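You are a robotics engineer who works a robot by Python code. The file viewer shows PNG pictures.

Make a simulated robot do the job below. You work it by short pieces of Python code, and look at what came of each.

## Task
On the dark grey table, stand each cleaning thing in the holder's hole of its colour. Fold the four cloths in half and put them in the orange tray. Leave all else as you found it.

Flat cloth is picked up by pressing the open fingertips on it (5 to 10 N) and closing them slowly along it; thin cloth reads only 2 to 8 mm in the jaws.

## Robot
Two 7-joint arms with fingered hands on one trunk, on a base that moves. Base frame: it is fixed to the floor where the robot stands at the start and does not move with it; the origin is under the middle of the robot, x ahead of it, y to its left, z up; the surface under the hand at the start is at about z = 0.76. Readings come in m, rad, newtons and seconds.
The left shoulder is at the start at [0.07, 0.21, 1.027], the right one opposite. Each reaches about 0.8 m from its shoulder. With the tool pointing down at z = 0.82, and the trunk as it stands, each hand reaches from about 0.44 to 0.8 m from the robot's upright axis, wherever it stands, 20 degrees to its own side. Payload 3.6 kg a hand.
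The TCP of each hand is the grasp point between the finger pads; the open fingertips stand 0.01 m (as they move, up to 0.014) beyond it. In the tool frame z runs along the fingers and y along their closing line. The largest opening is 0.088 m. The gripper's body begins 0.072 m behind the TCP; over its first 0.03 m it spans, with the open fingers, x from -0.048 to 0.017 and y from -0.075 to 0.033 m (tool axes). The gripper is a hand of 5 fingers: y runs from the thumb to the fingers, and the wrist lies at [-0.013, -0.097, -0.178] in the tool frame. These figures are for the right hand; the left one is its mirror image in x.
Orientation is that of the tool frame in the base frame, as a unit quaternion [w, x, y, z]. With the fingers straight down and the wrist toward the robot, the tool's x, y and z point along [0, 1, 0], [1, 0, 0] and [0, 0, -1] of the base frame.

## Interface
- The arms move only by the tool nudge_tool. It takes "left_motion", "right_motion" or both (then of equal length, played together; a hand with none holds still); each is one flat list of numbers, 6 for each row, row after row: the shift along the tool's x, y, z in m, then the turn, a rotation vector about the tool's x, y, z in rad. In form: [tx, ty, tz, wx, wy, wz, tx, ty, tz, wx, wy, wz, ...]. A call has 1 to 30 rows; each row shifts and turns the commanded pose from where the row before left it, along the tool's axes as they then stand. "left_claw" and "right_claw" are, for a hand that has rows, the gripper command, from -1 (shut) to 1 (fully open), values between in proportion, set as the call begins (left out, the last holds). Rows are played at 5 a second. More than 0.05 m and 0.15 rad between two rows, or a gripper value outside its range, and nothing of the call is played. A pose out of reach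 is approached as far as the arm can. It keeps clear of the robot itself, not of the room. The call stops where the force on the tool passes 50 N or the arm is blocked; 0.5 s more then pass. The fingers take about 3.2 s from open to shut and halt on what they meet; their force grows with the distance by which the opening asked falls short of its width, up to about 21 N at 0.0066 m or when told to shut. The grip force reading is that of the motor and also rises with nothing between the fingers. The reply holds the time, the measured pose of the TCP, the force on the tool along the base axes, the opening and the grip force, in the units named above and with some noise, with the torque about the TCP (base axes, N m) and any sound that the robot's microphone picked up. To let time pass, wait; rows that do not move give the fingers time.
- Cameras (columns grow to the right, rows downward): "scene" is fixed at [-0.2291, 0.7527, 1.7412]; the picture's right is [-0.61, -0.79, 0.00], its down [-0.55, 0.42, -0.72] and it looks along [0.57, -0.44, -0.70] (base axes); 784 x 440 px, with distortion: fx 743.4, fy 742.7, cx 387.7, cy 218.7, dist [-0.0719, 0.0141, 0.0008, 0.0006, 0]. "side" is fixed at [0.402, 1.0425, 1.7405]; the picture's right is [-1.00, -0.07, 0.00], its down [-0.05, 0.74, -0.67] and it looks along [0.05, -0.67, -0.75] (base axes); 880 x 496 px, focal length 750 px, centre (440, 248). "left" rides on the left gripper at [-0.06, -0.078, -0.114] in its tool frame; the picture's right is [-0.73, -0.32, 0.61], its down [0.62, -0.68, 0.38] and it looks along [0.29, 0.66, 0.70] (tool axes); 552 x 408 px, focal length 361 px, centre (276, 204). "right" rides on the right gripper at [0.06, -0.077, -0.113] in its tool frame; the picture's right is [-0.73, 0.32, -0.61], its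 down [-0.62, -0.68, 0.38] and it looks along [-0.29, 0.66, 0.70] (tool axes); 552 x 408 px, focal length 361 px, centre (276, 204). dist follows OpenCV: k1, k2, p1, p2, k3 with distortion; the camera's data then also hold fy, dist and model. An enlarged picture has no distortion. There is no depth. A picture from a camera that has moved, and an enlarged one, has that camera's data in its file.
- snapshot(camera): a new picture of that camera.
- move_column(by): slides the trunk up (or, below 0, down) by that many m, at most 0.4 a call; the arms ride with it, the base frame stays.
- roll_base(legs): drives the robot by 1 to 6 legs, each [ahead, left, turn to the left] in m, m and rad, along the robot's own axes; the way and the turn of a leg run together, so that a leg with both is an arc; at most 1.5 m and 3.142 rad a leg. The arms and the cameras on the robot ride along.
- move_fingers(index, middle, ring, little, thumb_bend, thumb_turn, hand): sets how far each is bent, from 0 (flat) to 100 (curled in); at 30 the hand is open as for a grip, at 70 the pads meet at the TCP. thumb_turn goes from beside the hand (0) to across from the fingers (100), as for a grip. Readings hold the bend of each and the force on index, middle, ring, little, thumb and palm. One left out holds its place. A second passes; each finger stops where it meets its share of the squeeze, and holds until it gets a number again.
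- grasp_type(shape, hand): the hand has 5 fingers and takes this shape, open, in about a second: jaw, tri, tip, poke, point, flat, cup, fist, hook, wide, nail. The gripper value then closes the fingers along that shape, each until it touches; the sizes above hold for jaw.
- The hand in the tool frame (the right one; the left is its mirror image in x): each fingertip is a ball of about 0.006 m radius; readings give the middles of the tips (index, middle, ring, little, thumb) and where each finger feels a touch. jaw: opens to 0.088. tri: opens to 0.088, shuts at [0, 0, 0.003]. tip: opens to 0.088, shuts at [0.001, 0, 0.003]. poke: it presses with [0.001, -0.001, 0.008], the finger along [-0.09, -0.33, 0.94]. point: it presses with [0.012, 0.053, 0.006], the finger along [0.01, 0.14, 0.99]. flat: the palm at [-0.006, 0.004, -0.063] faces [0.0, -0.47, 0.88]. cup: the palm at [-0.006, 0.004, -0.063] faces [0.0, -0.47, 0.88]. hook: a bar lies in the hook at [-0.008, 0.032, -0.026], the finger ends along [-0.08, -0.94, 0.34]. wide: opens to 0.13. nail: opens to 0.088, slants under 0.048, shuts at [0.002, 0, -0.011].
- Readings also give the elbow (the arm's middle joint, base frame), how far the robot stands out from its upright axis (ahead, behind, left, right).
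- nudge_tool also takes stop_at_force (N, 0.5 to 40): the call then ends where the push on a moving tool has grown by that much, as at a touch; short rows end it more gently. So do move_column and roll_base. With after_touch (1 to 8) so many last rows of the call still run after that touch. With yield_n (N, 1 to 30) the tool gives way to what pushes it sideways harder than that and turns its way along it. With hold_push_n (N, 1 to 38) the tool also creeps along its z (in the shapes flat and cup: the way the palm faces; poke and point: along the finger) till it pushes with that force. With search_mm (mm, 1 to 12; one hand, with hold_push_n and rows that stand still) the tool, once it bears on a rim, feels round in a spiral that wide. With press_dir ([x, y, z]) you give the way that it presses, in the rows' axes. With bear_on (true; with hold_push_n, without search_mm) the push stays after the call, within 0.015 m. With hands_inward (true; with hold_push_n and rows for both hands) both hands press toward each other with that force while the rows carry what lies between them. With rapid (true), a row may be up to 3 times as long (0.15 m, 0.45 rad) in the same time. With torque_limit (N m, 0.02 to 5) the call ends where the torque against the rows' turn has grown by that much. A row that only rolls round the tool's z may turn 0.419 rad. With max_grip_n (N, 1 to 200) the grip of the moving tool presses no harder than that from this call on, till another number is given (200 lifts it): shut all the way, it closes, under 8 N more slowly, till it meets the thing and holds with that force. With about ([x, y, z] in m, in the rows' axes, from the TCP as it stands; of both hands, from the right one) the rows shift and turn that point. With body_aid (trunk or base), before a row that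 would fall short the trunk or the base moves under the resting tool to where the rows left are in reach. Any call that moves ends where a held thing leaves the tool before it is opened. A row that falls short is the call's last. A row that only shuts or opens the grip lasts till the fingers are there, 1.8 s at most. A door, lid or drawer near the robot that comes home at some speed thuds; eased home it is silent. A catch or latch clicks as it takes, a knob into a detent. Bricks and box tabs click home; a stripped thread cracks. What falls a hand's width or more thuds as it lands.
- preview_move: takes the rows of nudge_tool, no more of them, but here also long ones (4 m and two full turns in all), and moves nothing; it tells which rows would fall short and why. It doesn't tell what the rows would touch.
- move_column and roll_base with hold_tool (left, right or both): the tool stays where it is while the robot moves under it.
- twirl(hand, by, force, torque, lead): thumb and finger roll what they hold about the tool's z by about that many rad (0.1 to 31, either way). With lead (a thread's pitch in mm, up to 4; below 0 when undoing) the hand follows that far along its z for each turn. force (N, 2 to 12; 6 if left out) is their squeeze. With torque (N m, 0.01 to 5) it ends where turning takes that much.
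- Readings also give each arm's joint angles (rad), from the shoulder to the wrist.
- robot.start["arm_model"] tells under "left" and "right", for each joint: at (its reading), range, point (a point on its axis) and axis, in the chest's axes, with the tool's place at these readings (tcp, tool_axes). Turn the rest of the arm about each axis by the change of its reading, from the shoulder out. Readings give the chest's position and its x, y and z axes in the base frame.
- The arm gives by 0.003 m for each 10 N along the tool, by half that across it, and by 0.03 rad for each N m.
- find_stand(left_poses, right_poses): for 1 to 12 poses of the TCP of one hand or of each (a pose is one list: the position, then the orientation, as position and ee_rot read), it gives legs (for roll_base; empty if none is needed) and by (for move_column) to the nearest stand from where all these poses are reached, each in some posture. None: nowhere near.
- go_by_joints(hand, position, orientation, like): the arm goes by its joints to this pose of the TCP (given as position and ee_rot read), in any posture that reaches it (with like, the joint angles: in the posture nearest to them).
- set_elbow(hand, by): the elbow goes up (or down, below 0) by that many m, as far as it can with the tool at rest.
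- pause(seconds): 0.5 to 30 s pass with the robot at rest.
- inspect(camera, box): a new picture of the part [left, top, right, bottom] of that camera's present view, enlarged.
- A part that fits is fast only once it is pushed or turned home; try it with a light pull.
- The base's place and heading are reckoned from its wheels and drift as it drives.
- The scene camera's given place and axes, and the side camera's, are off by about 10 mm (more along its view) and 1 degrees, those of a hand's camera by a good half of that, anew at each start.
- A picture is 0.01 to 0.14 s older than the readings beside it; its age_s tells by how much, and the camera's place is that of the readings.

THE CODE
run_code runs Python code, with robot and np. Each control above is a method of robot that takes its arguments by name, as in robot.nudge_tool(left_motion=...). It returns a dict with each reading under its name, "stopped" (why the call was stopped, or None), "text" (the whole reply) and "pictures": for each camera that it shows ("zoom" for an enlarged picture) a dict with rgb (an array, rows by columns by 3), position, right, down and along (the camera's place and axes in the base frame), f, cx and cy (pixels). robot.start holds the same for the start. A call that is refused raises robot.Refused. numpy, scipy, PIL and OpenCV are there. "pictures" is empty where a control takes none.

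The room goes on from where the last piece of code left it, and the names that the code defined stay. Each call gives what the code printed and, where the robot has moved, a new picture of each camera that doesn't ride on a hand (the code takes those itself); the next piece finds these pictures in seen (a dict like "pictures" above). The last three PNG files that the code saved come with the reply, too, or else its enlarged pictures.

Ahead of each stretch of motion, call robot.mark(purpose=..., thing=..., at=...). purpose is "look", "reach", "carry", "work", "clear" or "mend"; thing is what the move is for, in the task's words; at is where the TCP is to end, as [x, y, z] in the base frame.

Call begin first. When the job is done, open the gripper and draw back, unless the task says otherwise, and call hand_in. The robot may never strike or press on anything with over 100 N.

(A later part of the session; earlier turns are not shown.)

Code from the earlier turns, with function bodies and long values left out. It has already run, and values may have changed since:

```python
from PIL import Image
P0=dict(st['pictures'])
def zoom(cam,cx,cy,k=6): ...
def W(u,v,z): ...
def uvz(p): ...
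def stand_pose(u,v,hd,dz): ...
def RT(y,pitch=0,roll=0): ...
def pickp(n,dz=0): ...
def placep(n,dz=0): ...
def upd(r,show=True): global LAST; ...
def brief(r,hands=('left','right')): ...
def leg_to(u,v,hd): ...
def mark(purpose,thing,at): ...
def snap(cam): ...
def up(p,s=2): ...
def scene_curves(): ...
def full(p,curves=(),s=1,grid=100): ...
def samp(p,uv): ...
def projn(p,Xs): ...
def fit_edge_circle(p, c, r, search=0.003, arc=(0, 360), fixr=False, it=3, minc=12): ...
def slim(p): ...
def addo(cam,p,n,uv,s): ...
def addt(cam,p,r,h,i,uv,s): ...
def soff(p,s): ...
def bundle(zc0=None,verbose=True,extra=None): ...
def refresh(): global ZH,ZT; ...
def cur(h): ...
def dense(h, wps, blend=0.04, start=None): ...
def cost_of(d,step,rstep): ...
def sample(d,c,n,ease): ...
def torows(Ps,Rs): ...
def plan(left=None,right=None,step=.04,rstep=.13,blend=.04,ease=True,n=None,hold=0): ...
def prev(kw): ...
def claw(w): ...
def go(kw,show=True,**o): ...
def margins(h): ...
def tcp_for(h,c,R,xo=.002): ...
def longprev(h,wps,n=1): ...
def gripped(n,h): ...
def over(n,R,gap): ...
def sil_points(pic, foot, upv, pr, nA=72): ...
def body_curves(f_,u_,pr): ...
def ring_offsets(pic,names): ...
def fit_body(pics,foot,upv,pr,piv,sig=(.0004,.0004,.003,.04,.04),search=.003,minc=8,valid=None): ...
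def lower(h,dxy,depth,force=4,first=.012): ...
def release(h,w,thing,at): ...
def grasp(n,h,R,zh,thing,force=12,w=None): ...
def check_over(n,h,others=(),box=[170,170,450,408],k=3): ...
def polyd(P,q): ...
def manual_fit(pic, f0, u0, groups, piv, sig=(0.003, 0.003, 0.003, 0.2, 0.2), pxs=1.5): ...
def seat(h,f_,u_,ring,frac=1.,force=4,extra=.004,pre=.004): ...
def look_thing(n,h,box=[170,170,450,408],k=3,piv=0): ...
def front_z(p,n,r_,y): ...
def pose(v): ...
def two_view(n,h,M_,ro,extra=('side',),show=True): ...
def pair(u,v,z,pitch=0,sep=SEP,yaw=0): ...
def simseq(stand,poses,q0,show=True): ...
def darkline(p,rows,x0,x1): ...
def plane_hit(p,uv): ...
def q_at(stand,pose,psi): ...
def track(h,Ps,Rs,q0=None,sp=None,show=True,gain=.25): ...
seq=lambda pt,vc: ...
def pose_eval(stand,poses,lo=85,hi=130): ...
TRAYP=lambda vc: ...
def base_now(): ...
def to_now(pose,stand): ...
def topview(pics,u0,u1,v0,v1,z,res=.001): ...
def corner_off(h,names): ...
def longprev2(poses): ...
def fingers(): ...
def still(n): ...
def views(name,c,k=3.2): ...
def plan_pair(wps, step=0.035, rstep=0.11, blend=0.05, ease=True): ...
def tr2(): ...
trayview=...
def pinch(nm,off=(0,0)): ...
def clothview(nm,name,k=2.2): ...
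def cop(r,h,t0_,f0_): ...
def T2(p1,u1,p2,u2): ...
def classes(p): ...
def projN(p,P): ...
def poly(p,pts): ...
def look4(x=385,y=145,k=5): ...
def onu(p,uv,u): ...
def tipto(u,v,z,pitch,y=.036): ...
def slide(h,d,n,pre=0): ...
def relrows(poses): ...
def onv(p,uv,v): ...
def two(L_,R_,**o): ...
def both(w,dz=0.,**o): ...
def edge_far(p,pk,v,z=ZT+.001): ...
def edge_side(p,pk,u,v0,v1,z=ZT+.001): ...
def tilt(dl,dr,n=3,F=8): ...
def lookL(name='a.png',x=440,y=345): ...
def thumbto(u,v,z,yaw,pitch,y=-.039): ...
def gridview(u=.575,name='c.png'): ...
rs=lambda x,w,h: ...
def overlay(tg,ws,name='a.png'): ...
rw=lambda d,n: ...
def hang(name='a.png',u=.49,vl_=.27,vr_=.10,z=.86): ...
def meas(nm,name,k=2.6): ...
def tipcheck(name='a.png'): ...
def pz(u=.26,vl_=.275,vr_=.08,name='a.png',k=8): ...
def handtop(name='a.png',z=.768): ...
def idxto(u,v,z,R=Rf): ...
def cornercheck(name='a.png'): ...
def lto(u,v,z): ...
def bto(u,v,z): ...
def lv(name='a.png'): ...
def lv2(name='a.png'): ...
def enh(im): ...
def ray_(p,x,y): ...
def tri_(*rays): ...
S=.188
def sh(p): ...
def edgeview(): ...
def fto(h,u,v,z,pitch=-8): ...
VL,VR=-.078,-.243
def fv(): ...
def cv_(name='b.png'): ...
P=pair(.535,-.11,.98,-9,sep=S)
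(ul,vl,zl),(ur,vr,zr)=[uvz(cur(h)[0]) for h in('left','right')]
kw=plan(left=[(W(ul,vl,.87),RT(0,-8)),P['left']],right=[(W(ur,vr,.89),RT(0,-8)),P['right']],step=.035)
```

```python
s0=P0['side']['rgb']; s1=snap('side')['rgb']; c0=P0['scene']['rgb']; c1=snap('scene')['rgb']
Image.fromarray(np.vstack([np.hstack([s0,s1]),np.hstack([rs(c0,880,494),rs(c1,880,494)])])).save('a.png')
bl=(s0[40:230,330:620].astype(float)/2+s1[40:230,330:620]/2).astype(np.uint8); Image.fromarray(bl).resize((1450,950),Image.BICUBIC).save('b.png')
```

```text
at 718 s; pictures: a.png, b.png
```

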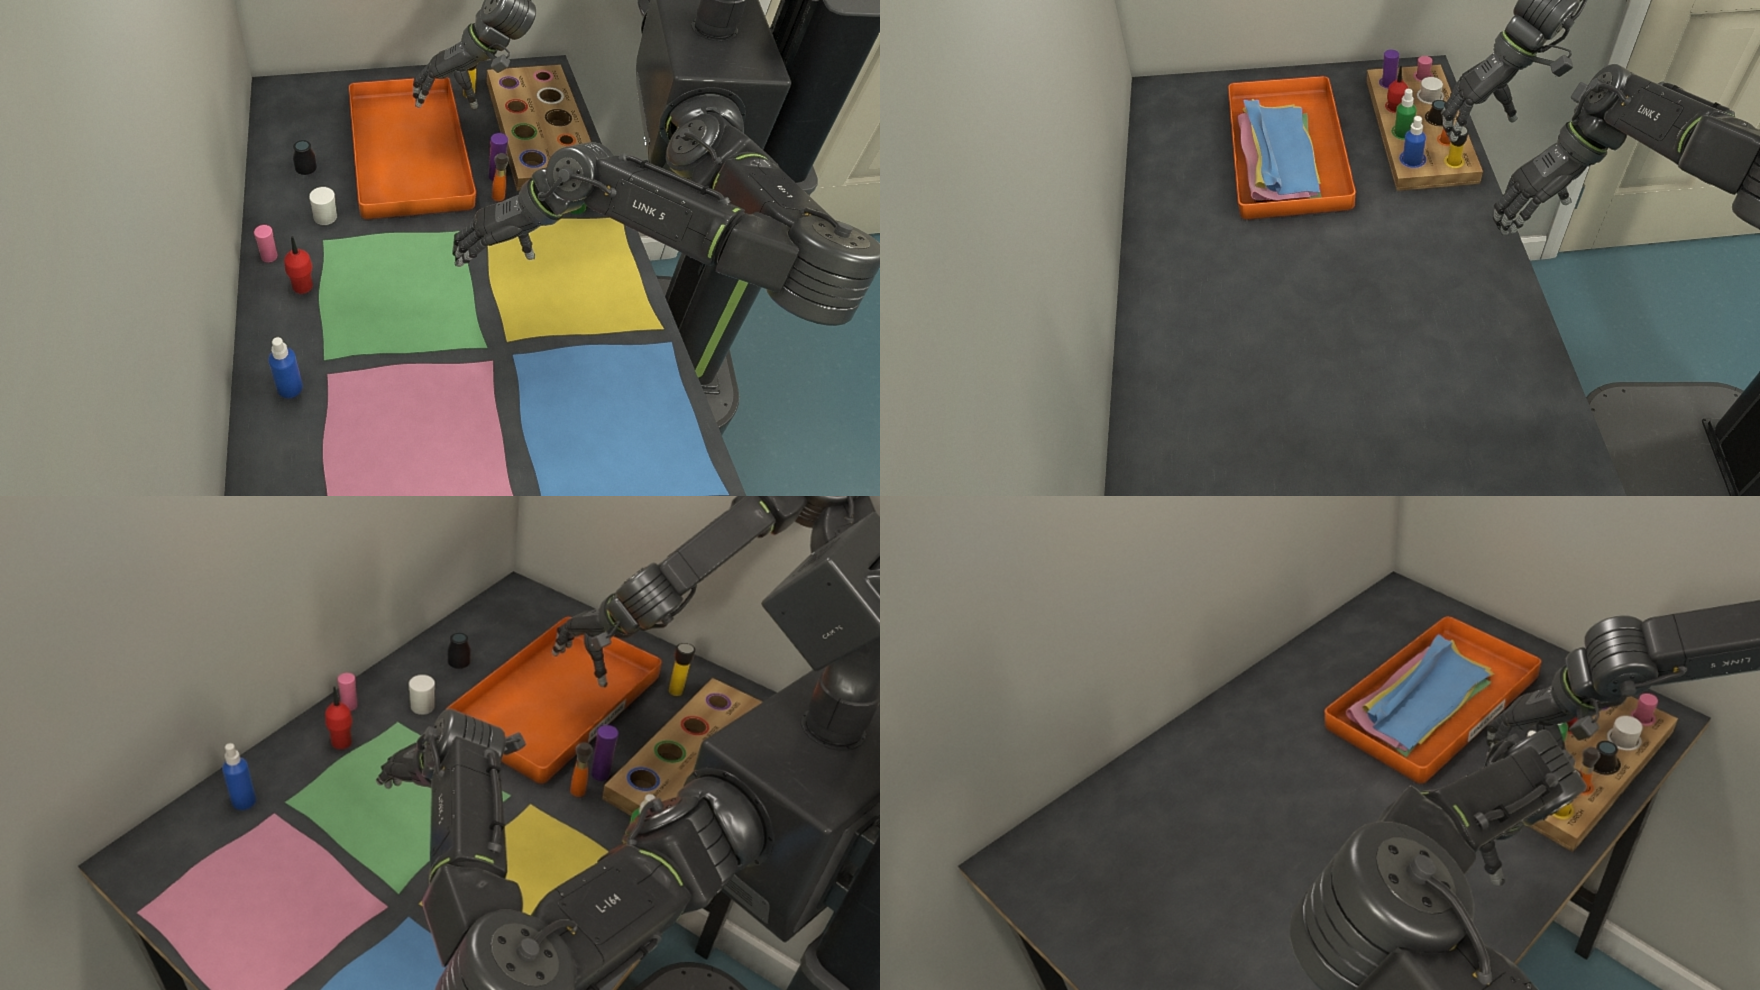

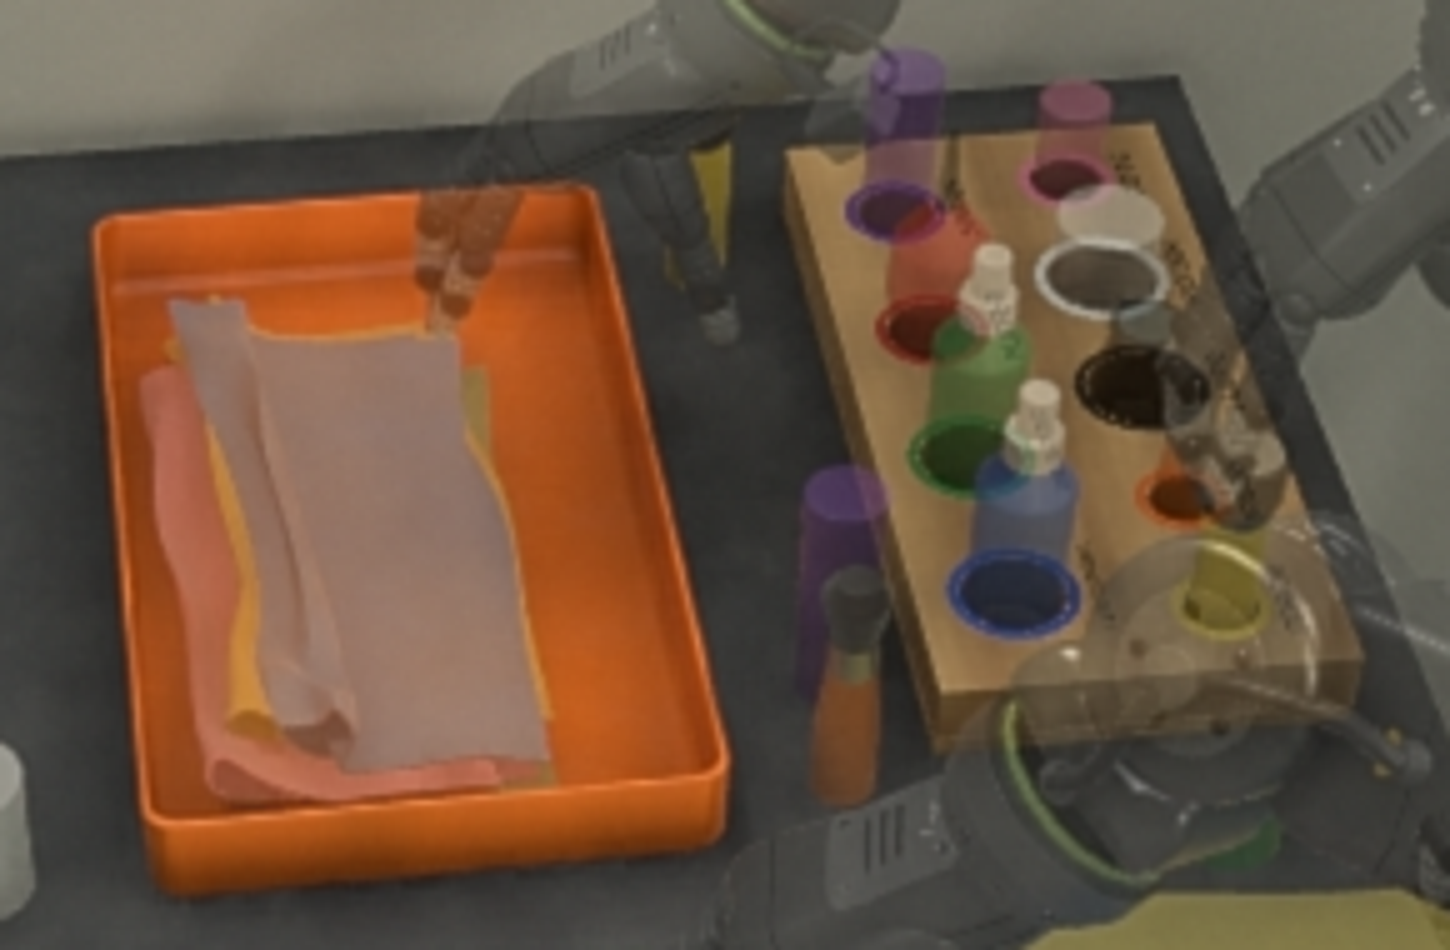

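Request:
hand_in()

```text
Handed in.
```

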